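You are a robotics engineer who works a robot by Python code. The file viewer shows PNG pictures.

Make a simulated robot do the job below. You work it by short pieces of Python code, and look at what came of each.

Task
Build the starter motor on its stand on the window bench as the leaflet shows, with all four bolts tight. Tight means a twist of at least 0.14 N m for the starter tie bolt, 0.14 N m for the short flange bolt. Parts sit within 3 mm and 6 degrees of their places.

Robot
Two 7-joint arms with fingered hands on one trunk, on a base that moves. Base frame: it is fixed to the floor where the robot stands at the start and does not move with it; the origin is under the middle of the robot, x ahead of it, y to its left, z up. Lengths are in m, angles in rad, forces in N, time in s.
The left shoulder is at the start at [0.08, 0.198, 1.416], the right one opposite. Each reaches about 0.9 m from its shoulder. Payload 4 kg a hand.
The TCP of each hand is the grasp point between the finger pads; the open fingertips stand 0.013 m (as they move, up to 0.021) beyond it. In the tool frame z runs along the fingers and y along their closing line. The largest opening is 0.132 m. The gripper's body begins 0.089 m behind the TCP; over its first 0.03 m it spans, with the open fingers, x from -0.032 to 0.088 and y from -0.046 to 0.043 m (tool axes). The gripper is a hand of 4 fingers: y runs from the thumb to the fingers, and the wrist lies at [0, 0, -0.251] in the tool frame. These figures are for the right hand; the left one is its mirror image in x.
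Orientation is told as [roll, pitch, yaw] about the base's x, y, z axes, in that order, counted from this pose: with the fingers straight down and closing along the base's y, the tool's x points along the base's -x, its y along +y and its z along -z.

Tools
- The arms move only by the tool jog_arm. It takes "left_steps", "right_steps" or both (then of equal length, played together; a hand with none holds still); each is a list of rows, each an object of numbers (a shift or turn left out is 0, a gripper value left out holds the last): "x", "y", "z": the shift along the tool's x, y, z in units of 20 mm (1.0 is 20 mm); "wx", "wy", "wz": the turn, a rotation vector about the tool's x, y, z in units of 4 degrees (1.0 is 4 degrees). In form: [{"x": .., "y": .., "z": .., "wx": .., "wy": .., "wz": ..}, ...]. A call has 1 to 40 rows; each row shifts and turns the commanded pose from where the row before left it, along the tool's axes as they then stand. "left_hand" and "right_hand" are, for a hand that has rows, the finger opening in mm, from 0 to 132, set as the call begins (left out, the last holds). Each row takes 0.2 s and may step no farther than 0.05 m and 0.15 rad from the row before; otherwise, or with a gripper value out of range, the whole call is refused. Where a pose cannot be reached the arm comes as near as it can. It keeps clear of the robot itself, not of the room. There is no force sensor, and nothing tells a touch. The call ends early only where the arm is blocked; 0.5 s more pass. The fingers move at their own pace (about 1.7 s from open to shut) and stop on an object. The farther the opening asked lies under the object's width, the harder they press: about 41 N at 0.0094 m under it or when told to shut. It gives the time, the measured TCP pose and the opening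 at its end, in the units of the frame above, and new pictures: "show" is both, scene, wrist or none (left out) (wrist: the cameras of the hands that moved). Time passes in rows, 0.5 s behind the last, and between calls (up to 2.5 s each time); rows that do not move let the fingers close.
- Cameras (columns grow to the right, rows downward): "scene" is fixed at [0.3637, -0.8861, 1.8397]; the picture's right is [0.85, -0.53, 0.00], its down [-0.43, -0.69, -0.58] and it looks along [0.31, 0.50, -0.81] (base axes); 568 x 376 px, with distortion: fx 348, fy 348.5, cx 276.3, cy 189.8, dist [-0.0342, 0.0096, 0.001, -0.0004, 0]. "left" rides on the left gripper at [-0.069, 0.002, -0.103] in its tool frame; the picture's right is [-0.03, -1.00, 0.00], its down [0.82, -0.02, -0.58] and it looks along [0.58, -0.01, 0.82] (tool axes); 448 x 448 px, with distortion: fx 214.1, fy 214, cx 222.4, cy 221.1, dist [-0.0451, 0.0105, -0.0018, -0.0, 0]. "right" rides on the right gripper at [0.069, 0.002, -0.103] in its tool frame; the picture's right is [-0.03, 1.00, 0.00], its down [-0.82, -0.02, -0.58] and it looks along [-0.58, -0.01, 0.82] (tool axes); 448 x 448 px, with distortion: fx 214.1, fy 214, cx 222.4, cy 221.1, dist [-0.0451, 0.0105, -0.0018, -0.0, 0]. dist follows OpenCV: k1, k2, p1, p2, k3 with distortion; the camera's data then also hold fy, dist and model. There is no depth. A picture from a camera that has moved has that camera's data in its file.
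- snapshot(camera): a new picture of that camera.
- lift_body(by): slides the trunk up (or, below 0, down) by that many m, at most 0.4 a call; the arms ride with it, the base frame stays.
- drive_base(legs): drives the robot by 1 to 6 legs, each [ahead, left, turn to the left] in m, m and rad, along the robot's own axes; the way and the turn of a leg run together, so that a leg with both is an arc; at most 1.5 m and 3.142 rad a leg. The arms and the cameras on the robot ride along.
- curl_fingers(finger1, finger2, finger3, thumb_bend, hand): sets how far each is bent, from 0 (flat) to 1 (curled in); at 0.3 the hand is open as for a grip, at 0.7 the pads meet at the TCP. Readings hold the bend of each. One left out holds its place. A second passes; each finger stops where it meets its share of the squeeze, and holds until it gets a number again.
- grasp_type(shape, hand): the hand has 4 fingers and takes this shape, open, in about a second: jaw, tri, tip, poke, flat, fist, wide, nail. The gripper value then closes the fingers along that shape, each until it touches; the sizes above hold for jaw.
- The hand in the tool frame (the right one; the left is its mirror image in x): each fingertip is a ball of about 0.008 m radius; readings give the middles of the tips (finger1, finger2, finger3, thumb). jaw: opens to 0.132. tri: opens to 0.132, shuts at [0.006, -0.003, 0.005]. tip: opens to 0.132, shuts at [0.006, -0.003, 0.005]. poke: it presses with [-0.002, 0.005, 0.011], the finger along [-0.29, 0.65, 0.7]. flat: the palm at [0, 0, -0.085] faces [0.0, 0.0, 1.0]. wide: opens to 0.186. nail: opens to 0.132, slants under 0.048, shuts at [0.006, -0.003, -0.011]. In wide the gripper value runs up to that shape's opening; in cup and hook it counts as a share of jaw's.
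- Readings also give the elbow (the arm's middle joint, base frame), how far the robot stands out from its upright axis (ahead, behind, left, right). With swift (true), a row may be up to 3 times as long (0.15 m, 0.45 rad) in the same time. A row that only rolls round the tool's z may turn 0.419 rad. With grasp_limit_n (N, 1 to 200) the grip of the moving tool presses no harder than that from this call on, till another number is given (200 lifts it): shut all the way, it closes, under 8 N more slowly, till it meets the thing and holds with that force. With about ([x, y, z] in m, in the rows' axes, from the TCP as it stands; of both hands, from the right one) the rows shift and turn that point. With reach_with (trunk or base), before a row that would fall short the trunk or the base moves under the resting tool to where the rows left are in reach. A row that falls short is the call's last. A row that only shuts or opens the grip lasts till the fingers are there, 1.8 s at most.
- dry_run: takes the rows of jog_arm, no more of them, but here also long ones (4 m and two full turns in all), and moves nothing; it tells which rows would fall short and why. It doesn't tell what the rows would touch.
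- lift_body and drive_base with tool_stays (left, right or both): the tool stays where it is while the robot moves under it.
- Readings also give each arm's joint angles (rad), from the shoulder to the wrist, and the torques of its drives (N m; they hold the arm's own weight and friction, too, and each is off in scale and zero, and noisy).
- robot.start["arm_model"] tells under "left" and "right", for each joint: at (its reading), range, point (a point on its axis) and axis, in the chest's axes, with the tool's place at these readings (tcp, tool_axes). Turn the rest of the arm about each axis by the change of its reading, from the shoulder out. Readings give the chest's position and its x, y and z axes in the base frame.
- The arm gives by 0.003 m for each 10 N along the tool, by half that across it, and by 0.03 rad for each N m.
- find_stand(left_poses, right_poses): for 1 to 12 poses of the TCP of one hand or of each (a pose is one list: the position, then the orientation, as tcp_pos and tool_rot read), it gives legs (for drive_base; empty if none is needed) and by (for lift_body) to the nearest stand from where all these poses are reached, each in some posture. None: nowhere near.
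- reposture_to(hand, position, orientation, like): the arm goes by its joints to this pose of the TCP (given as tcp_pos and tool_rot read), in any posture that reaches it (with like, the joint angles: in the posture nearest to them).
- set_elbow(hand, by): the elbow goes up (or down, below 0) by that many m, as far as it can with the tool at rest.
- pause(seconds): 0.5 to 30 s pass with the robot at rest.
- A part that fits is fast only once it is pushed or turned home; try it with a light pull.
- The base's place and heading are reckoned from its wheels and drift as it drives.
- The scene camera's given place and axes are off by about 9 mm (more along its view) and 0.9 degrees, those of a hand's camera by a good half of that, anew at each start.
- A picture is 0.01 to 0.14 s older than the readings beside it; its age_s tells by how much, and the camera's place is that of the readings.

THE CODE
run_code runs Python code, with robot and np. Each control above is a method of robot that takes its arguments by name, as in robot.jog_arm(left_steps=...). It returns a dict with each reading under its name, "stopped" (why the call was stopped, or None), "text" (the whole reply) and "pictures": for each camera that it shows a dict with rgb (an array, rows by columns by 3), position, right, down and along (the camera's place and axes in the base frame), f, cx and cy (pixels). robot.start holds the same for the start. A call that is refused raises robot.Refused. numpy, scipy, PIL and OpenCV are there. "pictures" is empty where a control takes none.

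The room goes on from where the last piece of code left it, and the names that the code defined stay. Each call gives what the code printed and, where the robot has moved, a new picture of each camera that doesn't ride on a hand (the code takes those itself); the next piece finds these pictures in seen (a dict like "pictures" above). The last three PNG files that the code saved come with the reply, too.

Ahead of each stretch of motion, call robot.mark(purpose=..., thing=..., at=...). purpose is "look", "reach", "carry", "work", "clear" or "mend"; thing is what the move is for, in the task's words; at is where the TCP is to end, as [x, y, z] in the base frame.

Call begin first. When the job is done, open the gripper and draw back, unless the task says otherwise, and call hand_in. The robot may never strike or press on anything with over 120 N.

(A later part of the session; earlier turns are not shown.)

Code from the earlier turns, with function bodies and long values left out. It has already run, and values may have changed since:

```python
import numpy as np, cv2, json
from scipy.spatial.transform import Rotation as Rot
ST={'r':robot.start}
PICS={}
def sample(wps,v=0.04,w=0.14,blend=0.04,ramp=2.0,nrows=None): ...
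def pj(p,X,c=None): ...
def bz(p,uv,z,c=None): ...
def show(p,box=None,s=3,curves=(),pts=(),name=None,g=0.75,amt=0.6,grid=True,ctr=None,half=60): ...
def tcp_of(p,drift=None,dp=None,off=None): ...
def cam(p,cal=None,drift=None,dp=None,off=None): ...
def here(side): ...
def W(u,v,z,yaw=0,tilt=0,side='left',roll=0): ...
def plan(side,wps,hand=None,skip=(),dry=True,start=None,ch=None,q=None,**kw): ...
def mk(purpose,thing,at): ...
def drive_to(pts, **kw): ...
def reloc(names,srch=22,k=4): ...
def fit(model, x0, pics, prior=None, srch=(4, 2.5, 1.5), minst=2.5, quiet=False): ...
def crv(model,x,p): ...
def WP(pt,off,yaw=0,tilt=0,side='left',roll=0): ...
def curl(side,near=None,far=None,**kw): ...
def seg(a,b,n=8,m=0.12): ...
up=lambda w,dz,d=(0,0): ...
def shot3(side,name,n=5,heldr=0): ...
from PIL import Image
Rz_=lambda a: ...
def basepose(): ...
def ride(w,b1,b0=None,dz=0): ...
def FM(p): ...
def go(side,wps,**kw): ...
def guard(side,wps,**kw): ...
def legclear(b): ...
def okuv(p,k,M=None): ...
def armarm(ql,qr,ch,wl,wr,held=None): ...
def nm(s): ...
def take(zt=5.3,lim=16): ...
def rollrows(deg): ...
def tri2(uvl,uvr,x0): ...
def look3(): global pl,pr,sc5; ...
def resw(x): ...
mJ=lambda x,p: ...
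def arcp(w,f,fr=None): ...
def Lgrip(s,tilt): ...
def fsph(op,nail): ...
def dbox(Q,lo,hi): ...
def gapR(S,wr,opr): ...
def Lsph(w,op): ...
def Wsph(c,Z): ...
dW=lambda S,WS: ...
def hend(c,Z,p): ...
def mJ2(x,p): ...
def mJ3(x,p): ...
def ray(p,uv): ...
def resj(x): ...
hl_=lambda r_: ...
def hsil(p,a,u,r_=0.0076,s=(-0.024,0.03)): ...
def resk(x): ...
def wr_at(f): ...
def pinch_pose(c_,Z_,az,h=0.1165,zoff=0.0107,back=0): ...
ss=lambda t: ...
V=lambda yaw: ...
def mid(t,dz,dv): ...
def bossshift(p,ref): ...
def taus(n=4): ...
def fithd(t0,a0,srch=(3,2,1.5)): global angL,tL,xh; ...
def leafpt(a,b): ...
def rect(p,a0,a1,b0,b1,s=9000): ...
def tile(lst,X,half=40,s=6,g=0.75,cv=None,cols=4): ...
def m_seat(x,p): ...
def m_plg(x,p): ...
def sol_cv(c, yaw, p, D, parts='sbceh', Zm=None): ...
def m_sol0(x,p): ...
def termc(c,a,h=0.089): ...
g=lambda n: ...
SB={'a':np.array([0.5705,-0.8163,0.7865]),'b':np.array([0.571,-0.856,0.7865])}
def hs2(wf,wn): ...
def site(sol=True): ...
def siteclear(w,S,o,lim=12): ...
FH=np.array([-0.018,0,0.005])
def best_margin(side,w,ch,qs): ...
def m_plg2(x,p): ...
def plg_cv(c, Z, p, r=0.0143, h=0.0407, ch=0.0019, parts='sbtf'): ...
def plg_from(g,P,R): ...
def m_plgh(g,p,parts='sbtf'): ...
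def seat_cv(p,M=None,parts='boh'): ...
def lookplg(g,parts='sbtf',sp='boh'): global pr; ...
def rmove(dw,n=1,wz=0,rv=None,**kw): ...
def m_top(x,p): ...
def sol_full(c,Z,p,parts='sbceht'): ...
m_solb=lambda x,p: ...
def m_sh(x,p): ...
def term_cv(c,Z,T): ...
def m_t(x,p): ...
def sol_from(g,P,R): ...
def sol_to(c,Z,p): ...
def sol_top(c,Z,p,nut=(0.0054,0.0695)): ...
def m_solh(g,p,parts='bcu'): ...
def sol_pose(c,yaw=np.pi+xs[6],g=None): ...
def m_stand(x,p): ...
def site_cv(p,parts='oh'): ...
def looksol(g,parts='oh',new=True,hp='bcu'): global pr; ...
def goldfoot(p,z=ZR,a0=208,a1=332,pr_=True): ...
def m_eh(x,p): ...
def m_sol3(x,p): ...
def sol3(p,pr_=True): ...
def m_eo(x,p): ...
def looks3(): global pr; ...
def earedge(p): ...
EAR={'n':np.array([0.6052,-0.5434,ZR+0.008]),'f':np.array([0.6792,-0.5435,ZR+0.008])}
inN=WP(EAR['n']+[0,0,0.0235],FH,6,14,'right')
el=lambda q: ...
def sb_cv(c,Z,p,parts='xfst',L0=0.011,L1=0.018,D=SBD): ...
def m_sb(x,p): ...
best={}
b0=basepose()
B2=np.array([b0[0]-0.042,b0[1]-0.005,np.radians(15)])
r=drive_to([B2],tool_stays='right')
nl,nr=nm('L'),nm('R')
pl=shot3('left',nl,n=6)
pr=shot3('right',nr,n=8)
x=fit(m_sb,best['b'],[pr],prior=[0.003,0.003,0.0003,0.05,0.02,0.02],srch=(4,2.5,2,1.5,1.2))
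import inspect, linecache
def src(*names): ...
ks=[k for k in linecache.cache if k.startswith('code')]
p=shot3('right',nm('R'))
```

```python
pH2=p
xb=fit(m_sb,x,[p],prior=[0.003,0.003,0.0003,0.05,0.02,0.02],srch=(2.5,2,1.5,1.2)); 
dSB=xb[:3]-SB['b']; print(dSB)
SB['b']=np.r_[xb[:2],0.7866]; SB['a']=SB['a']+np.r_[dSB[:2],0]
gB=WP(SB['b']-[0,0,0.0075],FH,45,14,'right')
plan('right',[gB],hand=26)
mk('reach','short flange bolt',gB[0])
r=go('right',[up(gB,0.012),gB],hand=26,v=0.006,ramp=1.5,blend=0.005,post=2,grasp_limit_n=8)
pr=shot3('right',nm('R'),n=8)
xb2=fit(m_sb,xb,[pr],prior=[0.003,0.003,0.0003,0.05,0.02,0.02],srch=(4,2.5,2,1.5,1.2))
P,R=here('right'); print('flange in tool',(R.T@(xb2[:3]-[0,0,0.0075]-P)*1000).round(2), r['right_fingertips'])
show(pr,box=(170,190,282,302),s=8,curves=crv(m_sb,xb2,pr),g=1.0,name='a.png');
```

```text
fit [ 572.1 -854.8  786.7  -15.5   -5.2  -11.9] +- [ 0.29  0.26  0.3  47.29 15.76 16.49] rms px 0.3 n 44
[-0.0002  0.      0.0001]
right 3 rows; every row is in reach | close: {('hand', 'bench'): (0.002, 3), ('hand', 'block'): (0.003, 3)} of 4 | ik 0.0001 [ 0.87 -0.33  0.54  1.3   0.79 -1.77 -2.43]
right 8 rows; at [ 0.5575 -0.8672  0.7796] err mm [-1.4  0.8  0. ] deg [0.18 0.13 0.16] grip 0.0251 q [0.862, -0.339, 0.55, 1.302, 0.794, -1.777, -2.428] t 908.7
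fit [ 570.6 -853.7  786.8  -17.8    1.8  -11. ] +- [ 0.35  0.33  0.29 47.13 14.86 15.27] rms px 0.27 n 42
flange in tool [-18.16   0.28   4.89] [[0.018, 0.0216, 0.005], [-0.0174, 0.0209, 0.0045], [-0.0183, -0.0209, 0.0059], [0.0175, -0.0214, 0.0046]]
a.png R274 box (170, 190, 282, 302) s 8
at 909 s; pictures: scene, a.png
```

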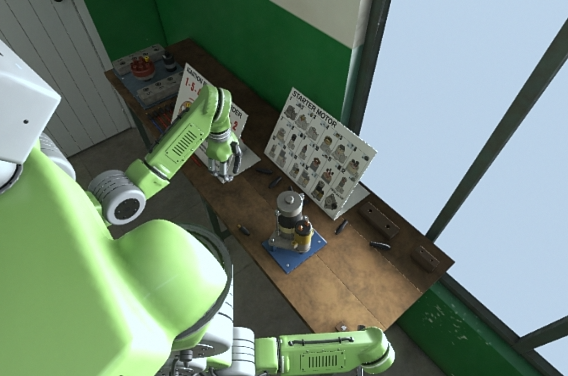

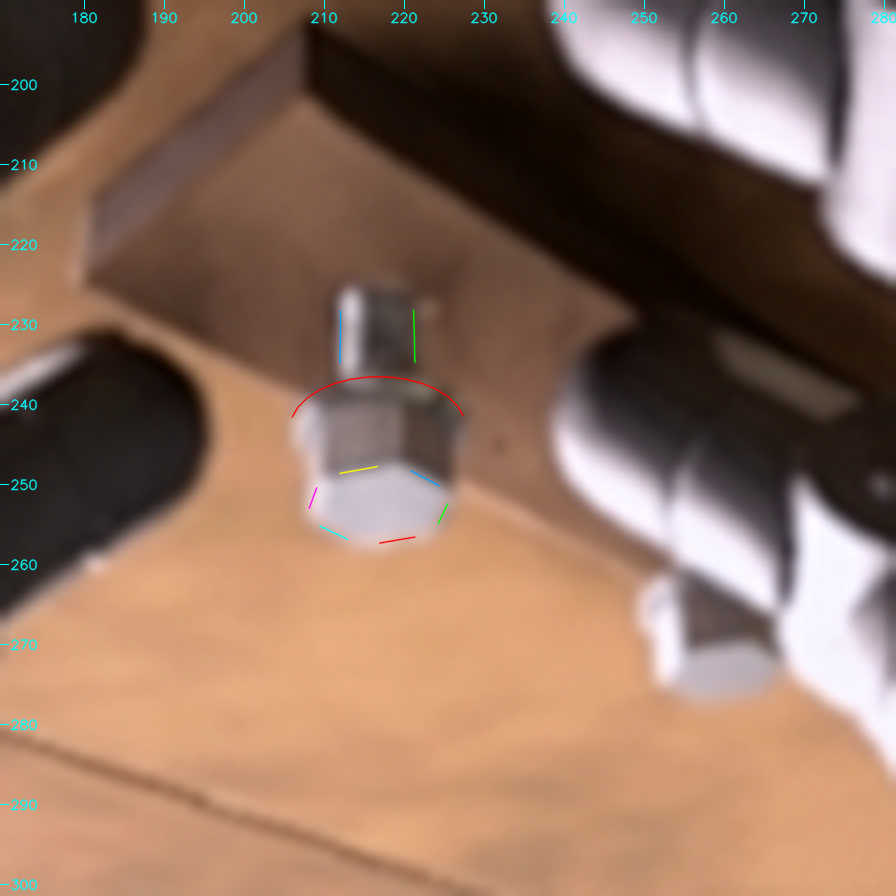

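```python
r=curl('right',far=0.72)
pr=shot3('right',nm('R'),n=8)
xb3=fit(m_sb,xb2,[pr],prior=[0.002,0.002,0.0005,0.1,0.04,0.04],srch=(3,2.5,2,1.5,1.2))
P,R=here('right'); print('flange in tool',(R.T@(xb3[:3]-[0,0,0.0075]-P)*1000).round(2))
show(pr,box=(170,190,282,302),s=8,curves=crv(m_sb,xb3,pr),g=1.0,name='a.png');
```

```text
right tips [[0.0181, 0.0208, 0.0044], [-0.0181, 0.0212, 0.0066], [-0.0183, -0.0212, 0.0073], [0.0175, -0.0214, 0.0046]] bend [0.63, 0.62, 0.62, 0.62] shape fingers grip 0.0271 t 909.5
fit [ 570.6 -854.1  786.8  -14.3    0.7  -22.2] +- [ 0.52  0.47  0.44 81.49 21.3  22.98] rms px 0.34 n 43
flange in tool [-17.67  -0.07   4.85]
a.png R275 box (170, 190, 282, 302) s 8
at 910 s; pictures: scene, a.png
```

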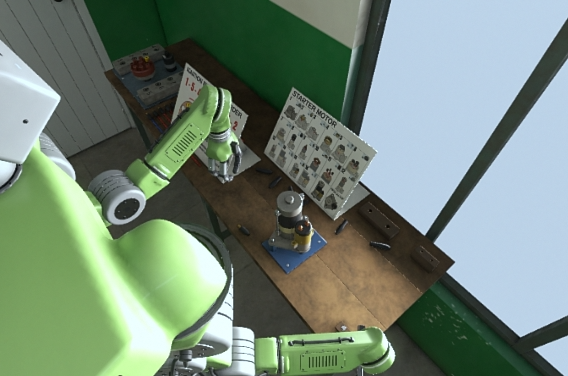

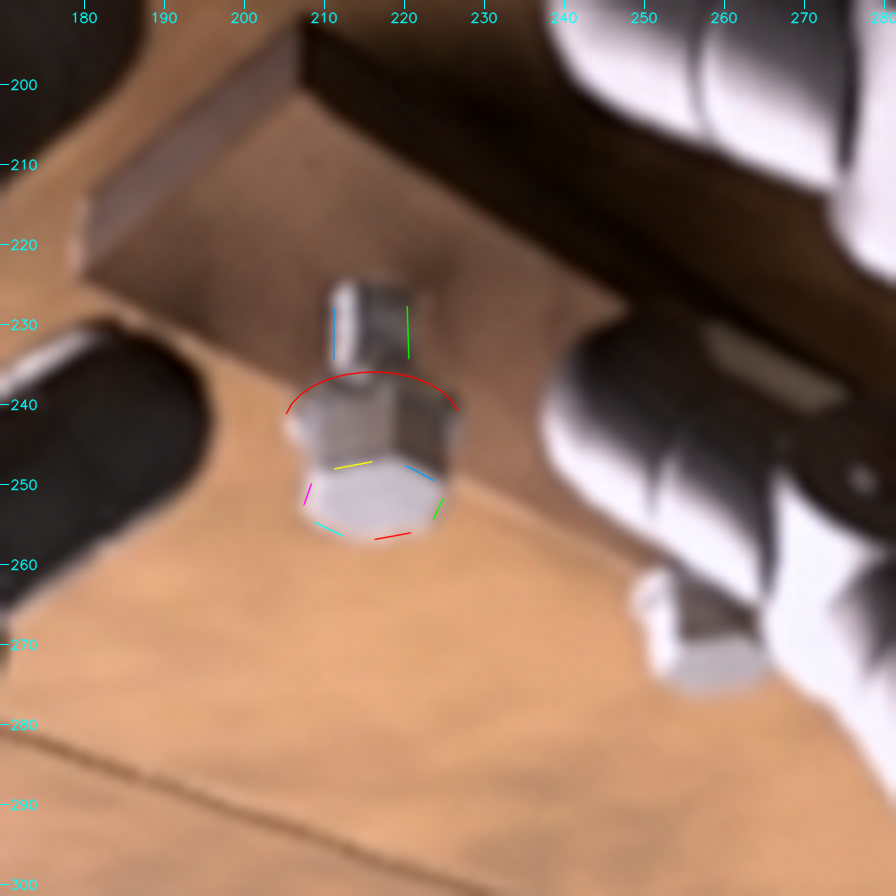

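```python
print(ST['r']['text'][:1500])
import re
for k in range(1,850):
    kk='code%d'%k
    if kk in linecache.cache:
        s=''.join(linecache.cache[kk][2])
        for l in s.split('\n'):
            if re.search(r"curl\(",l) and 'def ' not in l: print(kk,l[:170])
pr=shot3('right',nm('R'),n=8)
show(pr,box=(130,140,330,340),s=5,g=0.7,name='a.png');
```

```text
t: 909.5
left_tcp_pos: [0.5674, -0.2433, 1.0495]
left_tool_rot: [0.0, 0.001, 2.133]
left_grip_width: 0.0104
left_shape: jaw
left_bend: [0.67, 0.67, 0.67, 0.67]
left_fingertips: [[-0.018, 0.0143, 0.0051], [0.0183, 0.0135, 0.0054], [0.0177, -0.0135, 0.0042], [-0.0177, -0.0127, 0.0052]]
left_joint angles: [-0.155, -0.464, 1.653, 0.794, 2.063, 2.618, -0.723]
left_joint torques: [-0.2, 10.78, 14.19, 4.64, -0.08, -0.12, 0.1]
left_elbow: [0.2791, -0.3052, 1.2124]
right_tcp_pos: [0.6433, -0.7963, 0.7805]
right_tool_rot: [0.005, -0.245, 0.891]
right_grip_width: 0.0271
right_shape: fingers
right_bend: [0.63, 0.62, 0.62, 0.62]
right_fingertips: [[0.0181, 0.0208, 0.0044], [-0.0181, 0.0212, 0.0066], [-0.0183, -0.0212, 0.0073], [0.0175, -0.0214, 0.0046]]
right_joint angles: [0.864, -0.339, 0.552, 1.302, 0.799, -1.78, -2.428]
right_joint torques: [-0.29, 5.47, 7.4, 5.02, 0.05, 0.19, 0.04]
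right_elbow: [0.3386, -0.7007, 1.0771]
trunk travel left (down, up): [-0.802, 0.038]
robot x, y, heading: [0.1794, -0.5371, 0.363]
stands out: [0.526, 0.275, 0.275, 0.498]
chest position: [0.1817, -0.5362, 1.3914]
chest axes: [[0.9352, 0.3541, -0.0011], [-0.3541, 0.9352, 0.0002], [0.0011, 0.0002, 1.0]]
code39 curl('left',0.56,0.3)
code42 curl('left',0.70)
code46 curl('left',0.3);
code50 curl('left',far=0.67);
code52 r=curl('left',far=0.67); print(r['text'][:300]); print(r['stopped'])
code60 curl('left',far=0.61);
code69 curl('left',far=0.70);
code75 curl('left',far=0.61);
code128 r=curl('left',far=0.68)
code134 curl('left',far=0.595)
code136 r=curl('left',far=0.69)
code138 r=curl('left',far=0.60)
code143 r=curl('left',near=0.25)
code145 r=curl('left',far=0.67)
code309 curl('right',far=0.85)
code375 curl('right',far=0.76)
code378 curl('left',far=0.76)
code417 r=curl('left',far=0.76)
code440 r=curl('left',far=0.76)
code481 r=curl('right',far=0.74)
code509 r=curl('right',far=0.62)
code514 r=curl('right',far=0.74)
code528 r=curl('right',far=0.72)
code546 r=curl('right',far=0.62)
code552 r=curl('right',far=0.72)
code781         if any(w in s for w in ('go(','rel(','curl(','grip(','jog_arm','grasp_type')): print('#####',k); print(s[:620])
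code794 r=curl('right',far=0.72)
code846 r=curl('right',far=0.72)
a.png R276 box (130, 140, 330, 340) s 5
at 910 s; pictures: a.png
```

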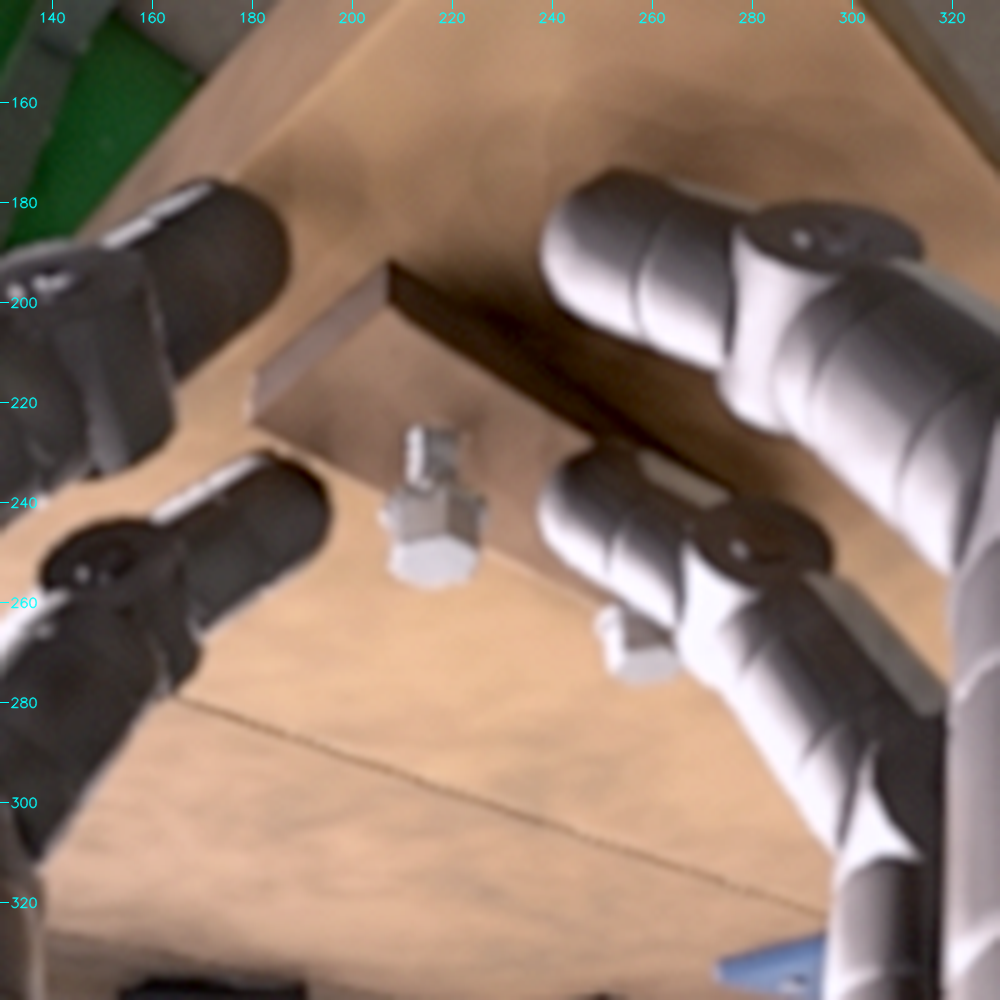

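```python
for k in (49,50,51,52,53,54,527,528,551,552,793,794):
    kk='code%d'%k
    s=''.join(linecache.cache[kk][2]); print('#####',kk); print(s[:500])
# block corner heights
for nme,uv in (('R274',[(207.5,193),(207.5,202),(180.5,215),(180,224.5)]),):
    p=PICS[nme]
    a=bz(p,uv[0],0.760); 
    for z in (0.767,0.768,0.769,0.770,0.771): print(z,pj(p,np.r_[a[:2],z])[0].round(1))
print(xb3,[ (here('right')[0]+here('right')[1]@np.array(t)).round(4) for t in ST['r']['right_fingertips']])
```

```text
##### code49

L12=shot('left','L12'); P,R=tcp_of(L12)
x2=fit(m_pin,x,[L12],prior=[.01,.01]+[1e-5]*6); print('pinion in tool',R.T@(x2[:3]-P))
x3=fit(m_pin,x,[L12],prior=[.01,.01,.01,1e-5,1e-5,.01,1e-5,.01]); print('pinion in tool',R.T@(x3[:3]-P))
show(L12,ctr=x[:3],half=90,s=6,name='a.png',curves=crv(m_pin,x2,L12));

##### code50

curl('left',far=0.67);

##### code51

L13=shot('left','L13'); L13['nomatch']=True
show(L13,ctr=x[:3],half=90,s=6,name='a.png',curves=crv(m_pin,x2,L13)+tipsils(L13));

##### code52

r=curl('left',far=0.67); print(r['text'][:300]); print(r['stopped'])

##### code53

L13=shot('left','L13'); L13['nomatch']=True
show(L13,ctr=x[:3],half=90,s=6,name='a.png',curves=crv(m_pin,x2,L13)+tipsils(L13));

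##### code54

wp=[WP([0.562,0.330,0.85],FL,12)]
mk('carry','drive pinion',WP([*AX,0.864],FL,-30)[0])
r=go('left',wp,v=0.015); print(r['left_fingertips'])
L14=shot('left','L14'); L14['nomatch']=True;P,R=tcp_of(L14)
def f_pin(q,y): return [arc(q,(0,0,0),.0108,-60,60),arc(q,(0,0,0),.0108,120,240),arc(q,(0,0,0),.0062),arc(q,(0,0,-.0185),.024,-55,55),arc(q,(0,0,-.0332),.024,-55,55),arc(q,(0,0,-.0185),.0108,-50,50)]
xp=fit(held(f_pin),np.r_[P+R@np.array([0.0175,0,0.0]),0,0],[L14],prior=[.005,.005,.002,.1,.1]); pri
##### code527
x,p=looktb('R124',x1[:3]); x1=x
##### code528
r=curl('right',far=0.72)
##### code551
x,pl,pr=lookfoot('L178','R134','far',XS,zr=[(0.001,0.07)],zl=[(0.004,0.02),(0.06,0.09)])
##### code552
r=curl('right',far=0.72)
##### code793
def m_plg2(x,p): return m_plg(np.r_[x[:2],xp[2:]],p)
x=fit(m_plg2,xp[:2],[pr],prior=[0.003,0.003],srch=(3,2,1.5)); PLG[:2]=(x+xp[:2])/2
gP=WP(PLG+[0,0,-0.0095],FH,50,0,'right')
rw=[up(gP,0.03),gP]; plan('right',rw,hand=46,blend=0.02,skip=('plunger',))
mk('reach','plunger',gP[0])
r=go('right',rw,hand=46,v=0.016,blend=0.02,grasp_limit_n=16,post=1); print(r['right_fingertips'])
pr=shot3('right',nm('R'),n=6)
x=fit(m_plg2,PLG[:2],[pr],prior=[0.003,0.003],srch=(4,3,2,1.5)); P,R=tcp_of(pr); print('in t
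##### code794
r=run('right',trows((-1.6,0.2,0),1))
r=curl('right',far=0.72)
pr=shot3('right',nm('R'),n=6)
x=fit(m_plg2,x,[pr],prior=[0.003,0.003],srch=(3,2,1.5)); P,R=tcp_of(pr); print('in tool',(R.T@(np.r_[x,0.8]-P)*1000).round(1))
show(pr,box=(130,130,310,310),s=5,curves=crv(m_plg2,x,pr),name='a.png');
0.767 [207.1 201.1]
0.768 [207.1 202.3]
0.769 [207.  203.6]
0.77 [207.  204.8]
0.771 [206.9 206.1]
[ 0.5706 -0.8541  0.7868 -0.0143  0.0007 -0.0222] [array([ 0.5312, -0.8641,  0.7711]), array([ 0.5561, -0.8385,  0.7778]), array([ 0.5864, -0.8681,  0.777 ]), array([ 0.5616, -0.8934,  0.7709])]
at 910 s; pictures: none, as the robot has not moved
```

```python
r=curl('right',far=0.72)
pr=shot3('right',nm('R'),n=8)
xb3=fit(m_sb,xb2,[pr],prior=[0.002,0.002,0.0005,0.1,0.04,0.04],srch=(3,2.5,2,1.5,1.2))
P,R=here('right'); print('flange in tool',(R.T@(xb3[:3]-[0,0,0.0075]-P)*1000).round(2))
show(pr,box=(170,190,282,302),s=8,curves=crv(m_sb,xb3,pr),g=1.0,name='a.png');
```

```text
right tips [[0.0181, 0.0208, 0.0044], [-0.0179, 0.0196, 0.0061], [-0.0182, -0.0198, 0.0074], [0.0175, -0.0214, 0.0046]] bend [0.63, 0.62, 0.62, 0.62] shape fingers grip 0.0271 t 910.4
fit [ 570.6 -854.2  786.9   -6.1   11.   -15.4] +- [ 0.51  0.45  0.44 80.23 21.67 23.57] rms px 0.33 n 43
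flange in tool [-17.49   0.28   4.7 ]
a.png R277 box (170, 190, 282, 302) s 8
at 910 s; pictures: scene, a.png
```

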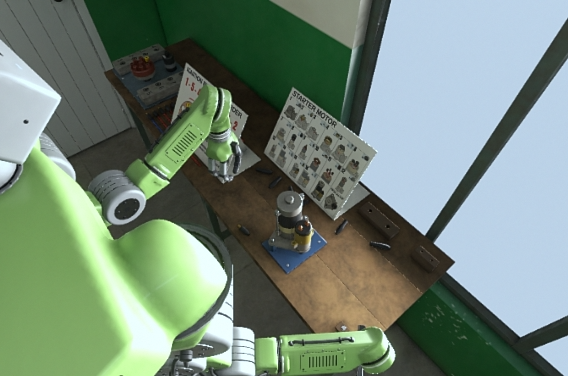

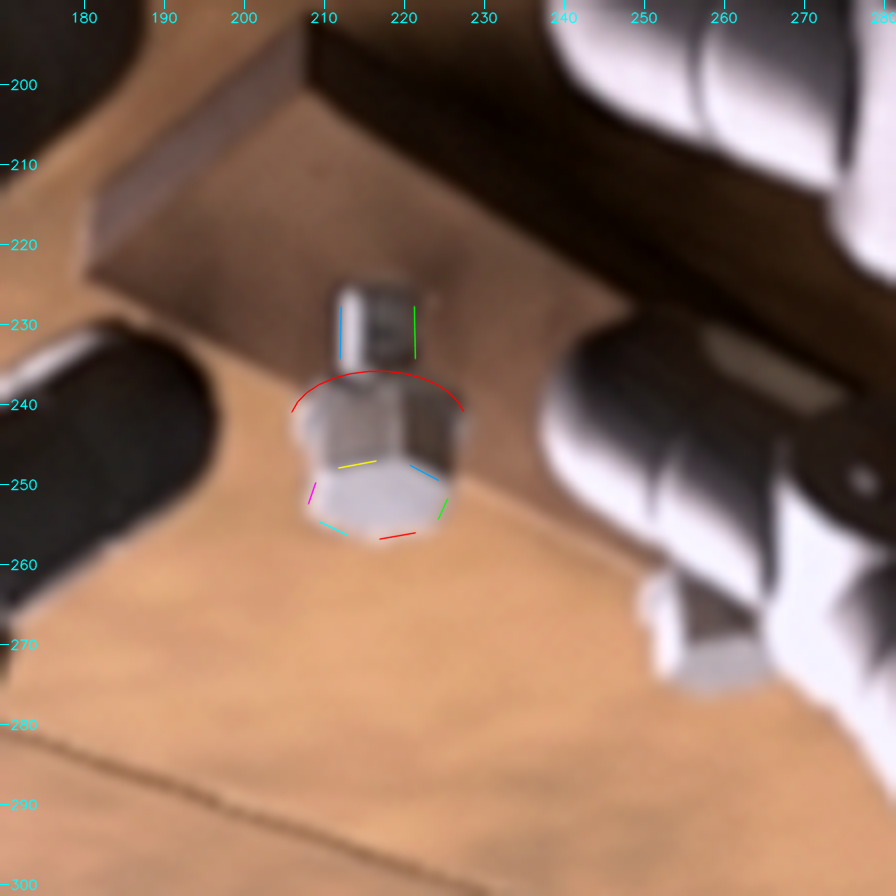

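```python
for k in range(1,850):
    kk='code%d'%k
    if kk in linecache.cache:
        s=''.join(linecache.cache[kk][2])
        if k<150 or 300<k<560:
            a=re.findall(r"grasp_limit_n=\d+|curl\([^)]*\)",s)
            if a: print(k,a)
for n in ('R266','R267','R268','R269','R270','R271','R272','R273','R274','R277'):
    p=PICS[n]; print(n,p['t'],p['stand'],cam(p)[0].round(3),pj(p,SB['b'])[0].round())
```

```text
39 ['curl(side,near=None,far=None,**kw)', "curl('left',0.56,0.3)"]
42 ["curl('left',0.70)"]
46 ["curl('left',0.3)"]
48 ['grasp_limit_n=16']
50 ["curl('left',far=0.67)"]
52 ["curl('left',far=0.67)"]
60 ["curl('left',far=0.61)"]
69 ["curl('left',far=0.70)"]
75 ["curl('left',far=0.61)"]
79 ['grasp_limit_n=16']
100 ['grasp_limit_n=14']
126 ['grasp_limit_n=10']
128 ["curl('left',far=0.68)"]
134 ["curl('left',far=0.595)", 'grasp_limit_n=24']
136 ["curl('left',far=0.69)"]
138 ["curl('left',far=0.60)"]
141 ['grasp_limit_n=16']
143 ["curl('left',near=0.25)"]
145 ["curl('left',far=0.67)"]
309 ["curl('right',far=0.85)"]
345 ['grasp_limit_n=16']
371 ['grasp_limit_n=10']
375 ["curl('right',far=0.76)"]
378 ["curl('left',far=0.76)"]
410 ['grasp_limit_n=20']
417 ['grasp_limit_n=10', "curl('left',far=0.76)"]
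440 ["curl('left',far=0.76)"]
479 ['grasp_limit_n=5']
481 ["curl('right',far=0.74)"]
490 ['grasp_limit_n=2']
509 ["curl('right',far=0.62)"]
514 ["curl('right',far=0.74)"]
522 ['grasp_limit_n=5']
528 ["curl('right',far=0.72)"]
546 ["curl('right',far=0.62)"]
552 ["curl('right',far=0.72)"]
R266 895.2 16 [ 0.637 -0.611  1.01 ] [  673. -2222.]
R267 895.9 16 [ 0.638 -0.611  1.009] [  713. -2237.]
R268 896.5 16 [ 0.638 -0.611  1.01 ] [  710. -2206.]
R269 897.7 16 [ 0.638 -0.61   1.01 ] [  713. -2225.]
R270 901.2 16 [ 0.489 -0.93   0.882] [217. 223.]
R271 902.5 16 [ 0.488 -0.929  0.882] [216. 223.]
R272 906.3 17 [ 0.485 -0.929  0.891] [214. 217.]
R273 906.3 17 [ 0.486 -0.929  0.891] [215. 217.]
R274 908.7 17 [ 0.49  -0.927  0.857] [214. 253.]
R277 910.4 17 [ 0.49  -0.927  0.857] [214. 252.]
at 910 s; pictures: none, as the robot has not moved
```

```python
def m_blk(x,p):
    # u,v,yaw,halfw,halfl,ztop
    Z=Rz_(x[2]); c=np.array([x[0],x[1],x[5]]); a,b=x[3],x[4]
    Vt=[c+Z@np.array(k) for k in ((-a,-b,0),(a,-b,0),(a,b,0),(-a,b,0))]
    C=[seg(Vt[i],Vt[(i+1)%4],(8,20,8,20)[i],0.08) for i in range(4)]
    o=cam(p)[0]
    for i,n in enumerate(((0,-1,0),(1,0,0),(0,1,0),(-1,0,0))):
        if (o-Vt[i])@(Z@np.array(n))>0: C.append(seg(Vt[i]-[0,0,x[6]],Vt[(i+1)%4]-[0,0,x[6]],(8,20,8,20)[i],0.08))
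    return [okuv(p,k,FM(p)) for k in C]
p=PICS['R273']
for uv in ((209,177),(185,193),(276,223),(253,239)): print(bz(p,uv,0.768))
ims=[]
for n in ('R270','R273','R274','R277'):
    p=PICS[n]
    xk=fit(m_blk,[0.572,-0.8345,0,0.0125,0.0375,0.768,0.008],[p],prior=[.005,.005,.05,.005,.005,1e-5,0.002],srch=(5,3,2,1.5))
    xs={}
    for k in 'ab':
        xs[k]=fit(m_sb,np.r_[(SB[k] if n<'R274' else SB[k]+[-.0015,.001,0]),best[k][3:]],[p],prior=[0.003,0.003,1e-5,0.03,0.01,0.01],srch=(3,2,1.5,1.2),quiet=True)
    print(n,xs['a'][:3].round(4),xs['b'][:3].round(4),np.linalg.norm(xs['a'][:2]-xs['b'][:2]).round(5),tcp_of(p)[0].round(4),p['P'].round(4))
    ims.append(show(p,box=(170,160,300,290),s=7,curves=crv(m_blk,xk,p)+crv(m_sb,xs['a'],p),g=0.8))
Image.fromarray(np.hstack([ims[1],ims[2]])).save('a.png')
```

```text
[ 0.5592 -0.872   0.768 ]
[ 0.5828 -0.8759  0.768 ]
[ 0.5576 -0.7959  0.768 ]
[ 0.587  -0.7931  0.768 ]
fit [ 571.3 -834.4   -0.9   13.4   40.3  768.     0.2] +- [0.12 0.3  4.06 0.12 0.3  0.01 0.27] rms px 0.21 n 76
R270 [ 0.5722 -0.8145  0.7866] [ 0.5721 -0.8548  0.7866] 0.04037 [ 0.5567 -0.8701  0.8056] [ 0.6423 -0.7957  0.8055]
fit [ 571.5 -834.2   -1.6   13.5   40.8  768.     0.2] +- [0.12 0.2  4.18 0.12 0.2  0.01 0.29] rms px 0.17 n 80
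R273 [ 0.5723 -0.8142  0.7866] [ 0.5722 -0.8548  0.7866] 0.04059 [ 0.554  -0.8706  0.8136] [ 0.6397 -0.8002  0.8136]
fit [ 573.6 -835.6    1.4   10.    38.6  768.     9.5] +- [0.25 3.54 9.28 0.27 3.54 0.01 0.52] rms px 0.25 n 43
R274 [ 0.5709 -0.8128  0.7866] [ 0.5707 -0.8535  0.7866] 0.04078 [ 0.5575 -0.8672  0.7796] [ 0.6428 -0.7972  0.7795]
fit [ 573.6 -835.7    3.5   10.1   38.7  768.     9.4] +- [ 0.26  3.54 10.82  0.28  3.54  0.01  0.52] rms px 0.31 n 42
R277 [ 0.5707 -0.8134  0.7866] [ 0.571  -0.8539  0.7866] 0.04048 [ 0.5581 -0.8672  0.7797] [ 0.6438 -0.7964  0.7805]
at 910 s; pictures: a.png
```

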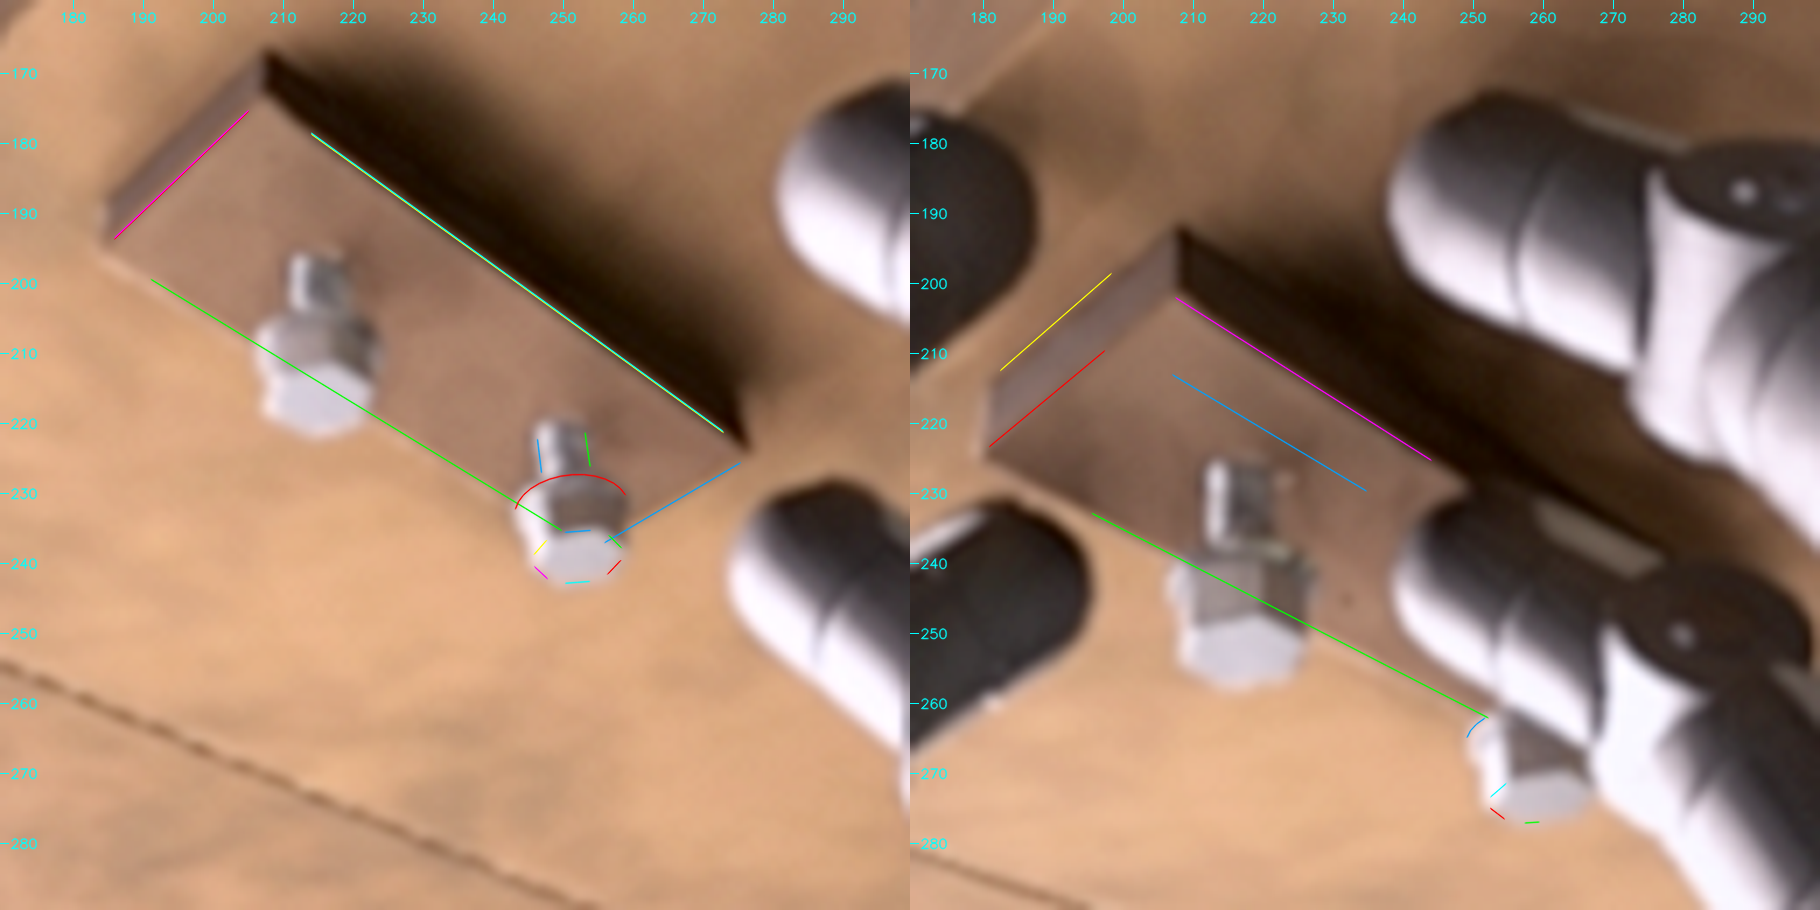

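```python
DZB=0.0015
p=PICS['R277']; o=cam(p)[0]; x0=xb3.copy(); x0[:3]=o+(x0[:3]-o)*(o[2]-0.7866-DZB)/(o[2]-x0[2])
xb4=fit(m_sb,x0,[p],prior=[0.003,0.003,1e-5,0.03,0.01,0.01],srch=(2,1.5,1.2))
FC=np.array([-0.018,0,0.006])
gB=WP(xb4[:3]-[0,0,0.0069],FC,45,14,'right'); P,R=here('right'); d=(gB[0]-P)*1000; print(d)
r=rmove(d,2,hand=22)
pr=shot3('right',nm('R'),n=8)
xb5=fit(m_sb,xb4,[pr],prior=[0.003,0.003,1e-5,0.03,0.01,0.01],srch=(3,2,1.5,1.2))
P,R=here('right'); print('flange in tool',(R.T@(xb5[:3]-[0,0,0.0069]-P)*1000).round(2),P,r['right_fingertips'])
show(pr,box=(170,190,282,302),s=8,curves=crv(m_sb,xb5,pr),g=1.0,name='a.png');
```

```text
fit [ 569.3 -855.4  788.1   -4.7   11.1  -15.2] +- [ 0.18  0.15  0.01 29.3   8.92  9.11] rms px 0.32 n 43
[-2.1646 -1.5057  2.9616]
fit [ 570.1 -854.7  788.1   -4.    10.2  -17.7] +- [ 0.17  0.15  0.01 29.18  8.74  9.04] rms px 0.28 n 43
flange in tool [-18.34  -0.57   6.53] [ 0.556  -0.868   0.7831] [[0.0176, 0.0186, 0.0052], [-0.0183, 0.0193, 0.0048], [-0.0176, -0.0181, 0.0054], [0.018, -0.0187, 0.005]]
a.png R278 box (170, 190, 282, 302) s 8
at 911 s; pictures: scene, a.png
```

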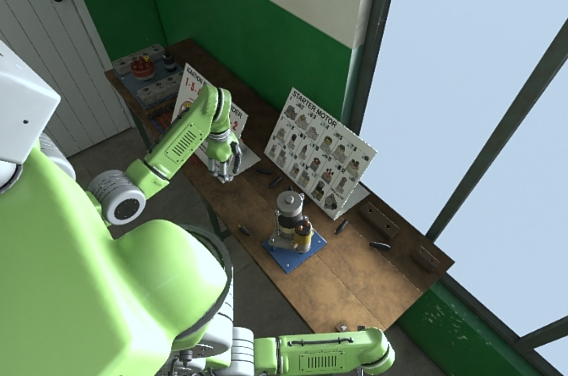

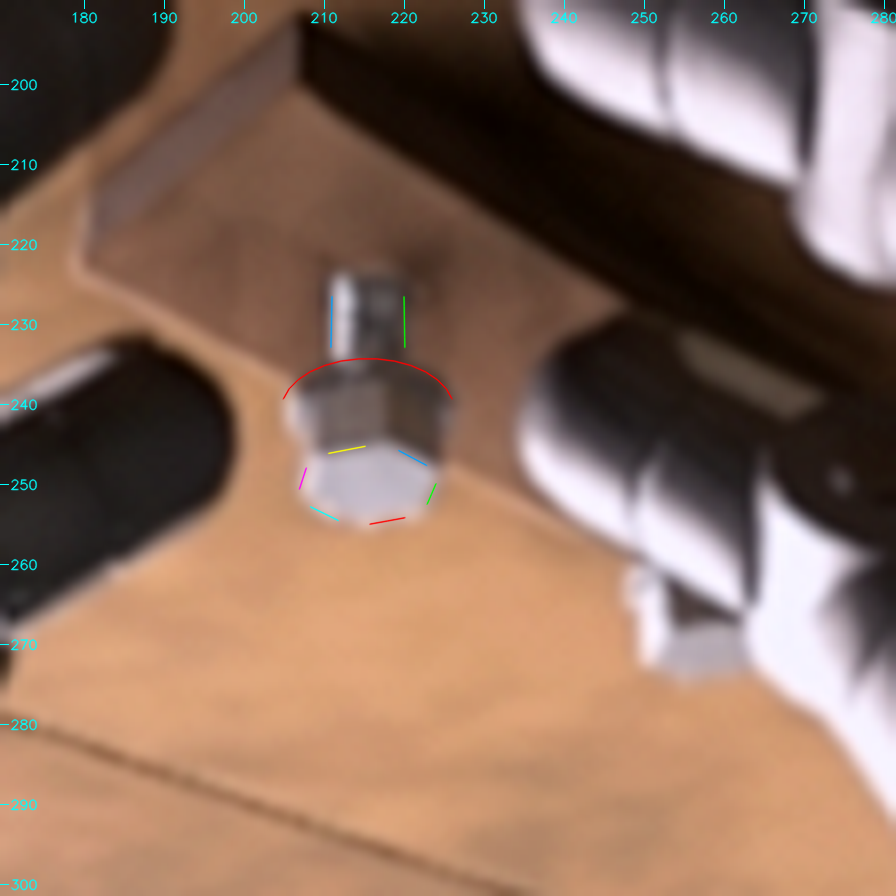

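```python
r=curl('right',far=0.72)
pr=shot3('right',nm('R'),n=8)
xb6=fit(m_sb,xb5,[pr],prior=[0.002,0.002,1e-4,0.1,0.04,0.04],srch=(3,2.5,2,1.5,1.2))
P,R=here('right'); print('flange in tool',(R.T@(xb6[:3]-[0,0,0.0069]-P)*1000).round(2))
show(pr,box=(170,190,282,302),s=8,curves=crv(m_sb,xb6,pr),g=1.0,name='a.png');
```

```text
right tips [[0.0176, 0.0186, 0.0052], [-0.0181, 0.0108, 0.0052], [-0.0182, -0.012, 0.0053], [0.018, -0.0187, 0.005]] bend [0.63, 0.68, 0.67, 0.63] shape fingers grip 0.0228 t 912.4
fit [ 570.4 -855.1  788.1  -22.6   20.5  -17.6] +- [ 0.38  0.38  0.1  93.91 26.29 31.97] rms px 0.31 n 23
flange in tool [-18.31  -0.6    6.86]
a.png R279 box (170, 190, 282, 302) s 8
at 912 s; pictures: scene, a.png
```

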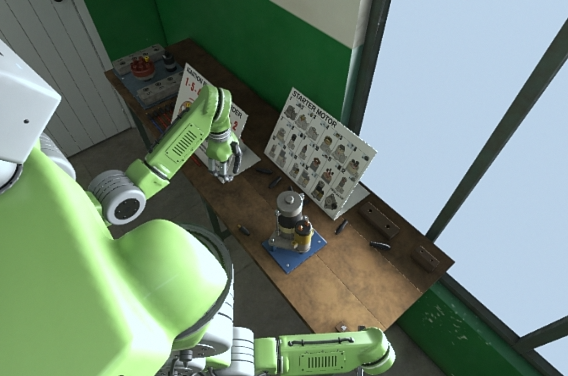

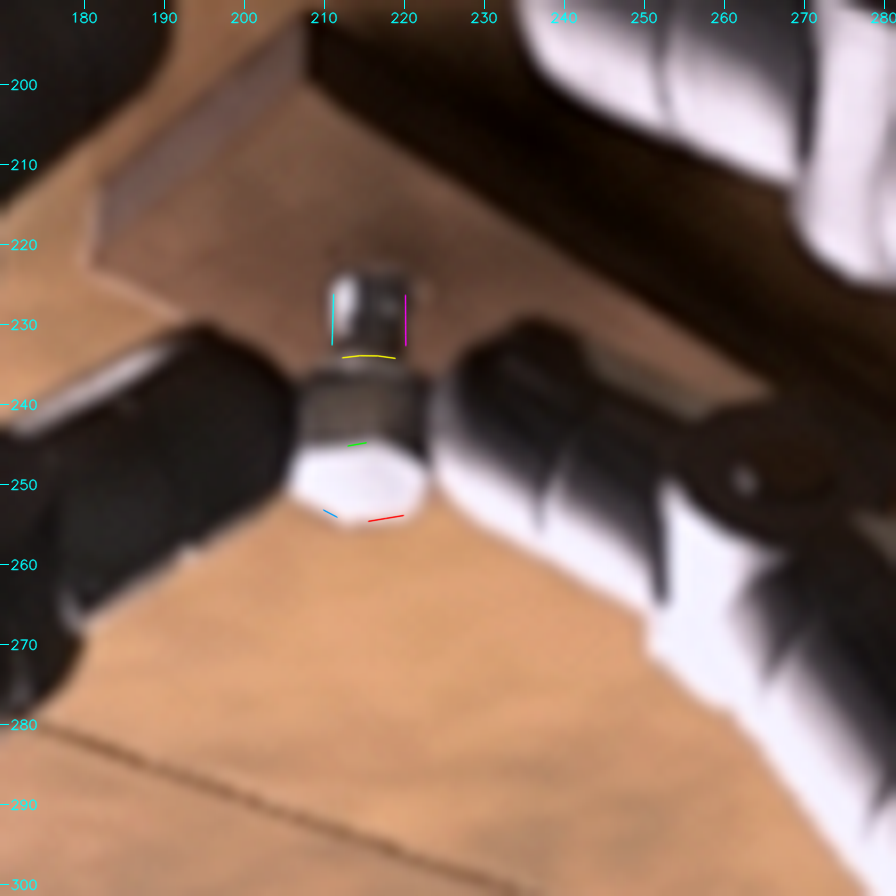

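```python
h=here('right'); mk('carry','short flange bolt',inN[0])
r=go('right',[up(h,0.028)],v=0.007,ramp=1.5,post=1)
pr=shot3('right',nm('R'),n=8); print(r['right_fingertips'])
P,R=here('right'); x0=xb6.copy(); x0[:3]+=P-h[0]
def m_sbh(x,p): return sb_cv(x[:3],Rot.from_rotvec([x[4],x[5],0]).as_matrix()@Rz_(x[3]),p,'xst',0.0135,0.025)
xh1=fit(m_sbh,x0,[pr],prior=[0.002,0.002,3e-4,0.3,0.06,0.06],srch=(3,2.5,2,1.5,1.2)); print(np.degrees(xh1[3:]))
Image.fromarray(np.hstack([show(pr,box=(170,180,266,276),s=10,curves=crv(m_sbh,xh1,pr),g=1.0),show(pr,box=(170,180,266,276),s=10,g=1.0)])).save('a.png')
```

```text
right 6 rows; at [ 0.5563 -0.8697  0.8101] err mm [ 0.  -1.2 -1.3] deg [-0.07  0.07 -0.03] grip 0.0228 q [0.869, -0.393, 0.628, 1.363, 0.848, -1.892, -2.36] t 914.0
[[0.0176, 0.0186, 0.0052], [-0.0181, 0.0108, 0.0052], [-0.0178, -0.0127, 0.0049], [0.018, -0.0187, 0.005]]
fit [ 567.9 -858.5  814.8  131.9   18.1    6.2] +- [  0.6    0.44   0.29 224.36  18.13  27.25] rms px 0.22 n 24
[7.5575 1.0357 0.3575]
at 914 s; pictures: scene, a.png
```

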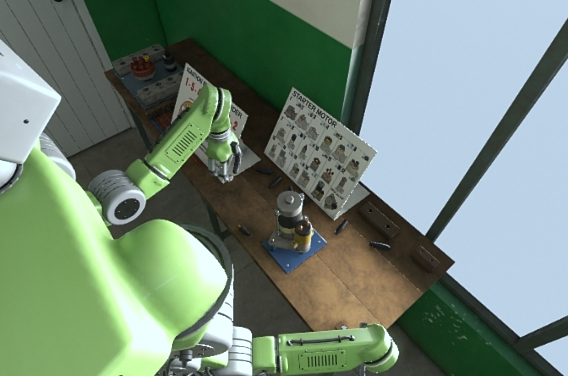

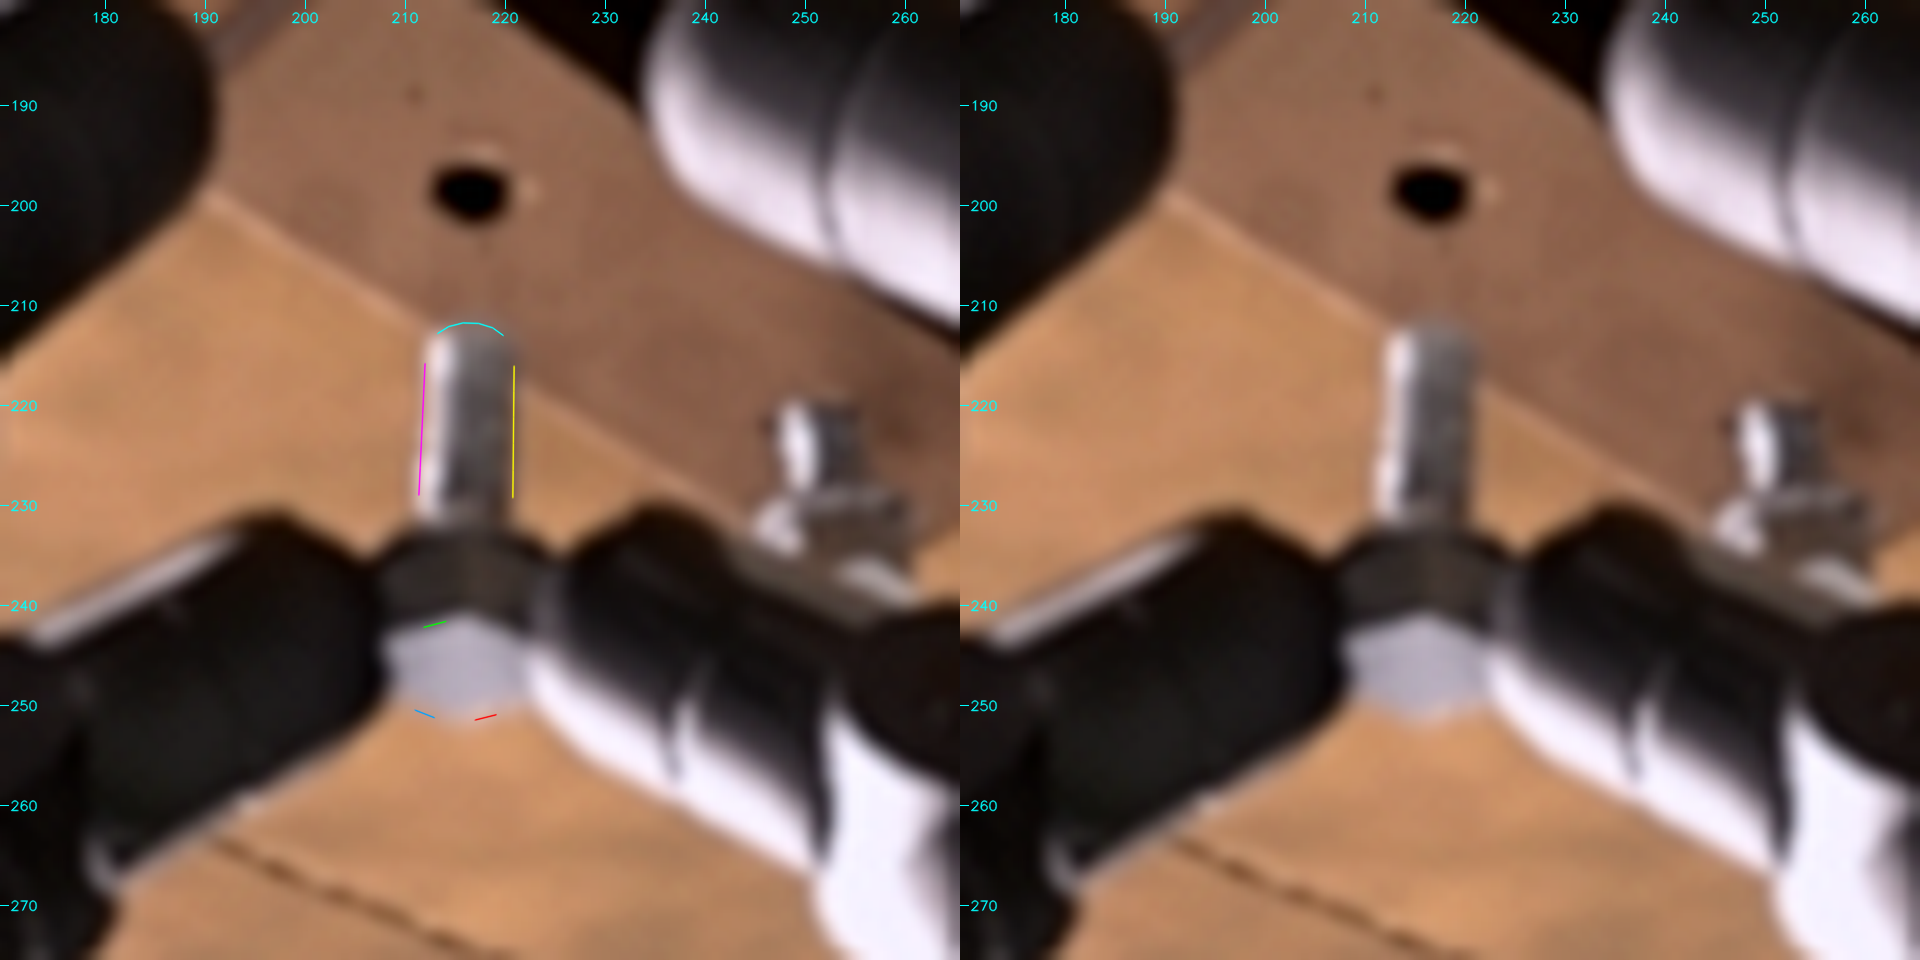

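```python
def sb_inhand(p,x0,xc=-0.018,quiet=False):
    # x: tool-frame y, z of head top ; yaw, rx, ry (world tilt); axis passes the balls' line at tool x=xc
    P,R=tcp_of(p)
    def unp(x):
        Z=Rot.from_rotvec([x[3],x[4],0]).as_matrix()@Rz_(x[2]); c=P+R@np.array([x[5],x[0],0.005])+Z[:,2]*x[1]; return c,Z
    def m(x,p):
        c,Z=unp(x); return sb_cv(c,Z,p,'xst',0.0135,0.025)
    x=fit(m,x0,[p],prior=[0.002,0.003,0.2,0.06,0.06,1e-5],srch=(3,2.5,2,1.5,1.2),quiet=quiet)
    c,Z=unp(x); return x,c,Z,m
xi,c,Z,mI=sb_inhand(pr,[0,0.003,np.radians(12),0,0,-0.018])
P,R=here('right'); print('top in tool',(R.T@(c-P)*1000).round(1),'tip in tool',(R.T@(c-Z[:,2]*0.0268-P)*1000).round(1),np.degrees(xi[2:5]))
TIP=R.T@(c-Z[:,2]*0.0268-P)
hvN=WP(EAR['n']+[0,0,0.007],TIP,6,14,'right'); dnN=WP(EAR['n']+[0,0,-0.015],TIP,6,14,'right')
print(hvN[0],inN[0])
for w in (hvN,dnN): print(siteclear(w,hs2(0.007,0.021),site()),siteclear(w,hs2(0.02,0.021),site()))
rw=[W(0.60,-0.79,0.85,40,10,'right'),W(0.605,-0.68,0.89,25,7,'right'),W(0.578,-0.595,0.912,12,11,'right'),up(hvN,0.003,(-0.012,-0.008)),hvN]
print(guard('right',rw,blend=0.03)); plan('right',rw,hand=21,blend=0.03)
sq=sample([here('right')]+rw,v=0.005,w=0.05,blend=0.03,ramp=0)
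print([siteclear(w,hs2(0.007,0.021),site(),lim=8) for w in sq[-14::2]])
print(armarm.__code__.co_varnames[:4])
show(pr,box=(170,180,266,276),s=10,curves=crv(mI,xi,pr),g=1.0,name='a.png');
```

```text
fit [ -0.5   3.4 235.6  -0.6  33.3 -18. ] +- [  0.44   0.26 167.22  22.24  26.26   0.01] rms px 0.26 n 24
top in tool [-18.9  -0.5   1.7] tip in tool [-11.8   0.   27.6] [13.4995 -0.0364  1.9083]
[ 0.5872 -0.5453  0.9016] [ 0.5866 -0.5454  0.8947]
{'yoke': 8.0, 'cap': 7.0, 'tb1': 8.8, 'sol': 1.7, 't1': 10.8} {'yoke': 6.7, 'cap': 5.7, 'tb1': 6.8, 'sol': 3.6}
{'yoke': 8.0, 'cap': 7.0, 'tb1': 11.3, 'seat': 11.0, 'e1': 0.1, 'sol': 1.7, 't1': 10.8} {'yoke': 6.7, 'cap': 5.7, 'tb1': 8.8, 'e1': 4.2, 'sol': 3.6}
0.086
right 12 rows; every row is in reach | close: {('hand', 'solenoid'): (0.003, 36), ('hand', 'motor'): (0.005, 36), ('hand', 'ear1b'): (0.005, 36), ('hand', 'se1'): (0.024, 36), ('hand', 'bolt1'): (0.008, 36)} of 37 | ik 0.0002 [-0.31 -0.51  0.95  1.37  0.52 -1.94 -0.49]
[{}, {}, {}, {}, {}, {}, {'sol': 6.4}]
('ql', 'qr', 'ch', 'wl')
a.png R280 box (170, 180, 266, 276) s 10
at 914 s; pictures: scene, a.png
```

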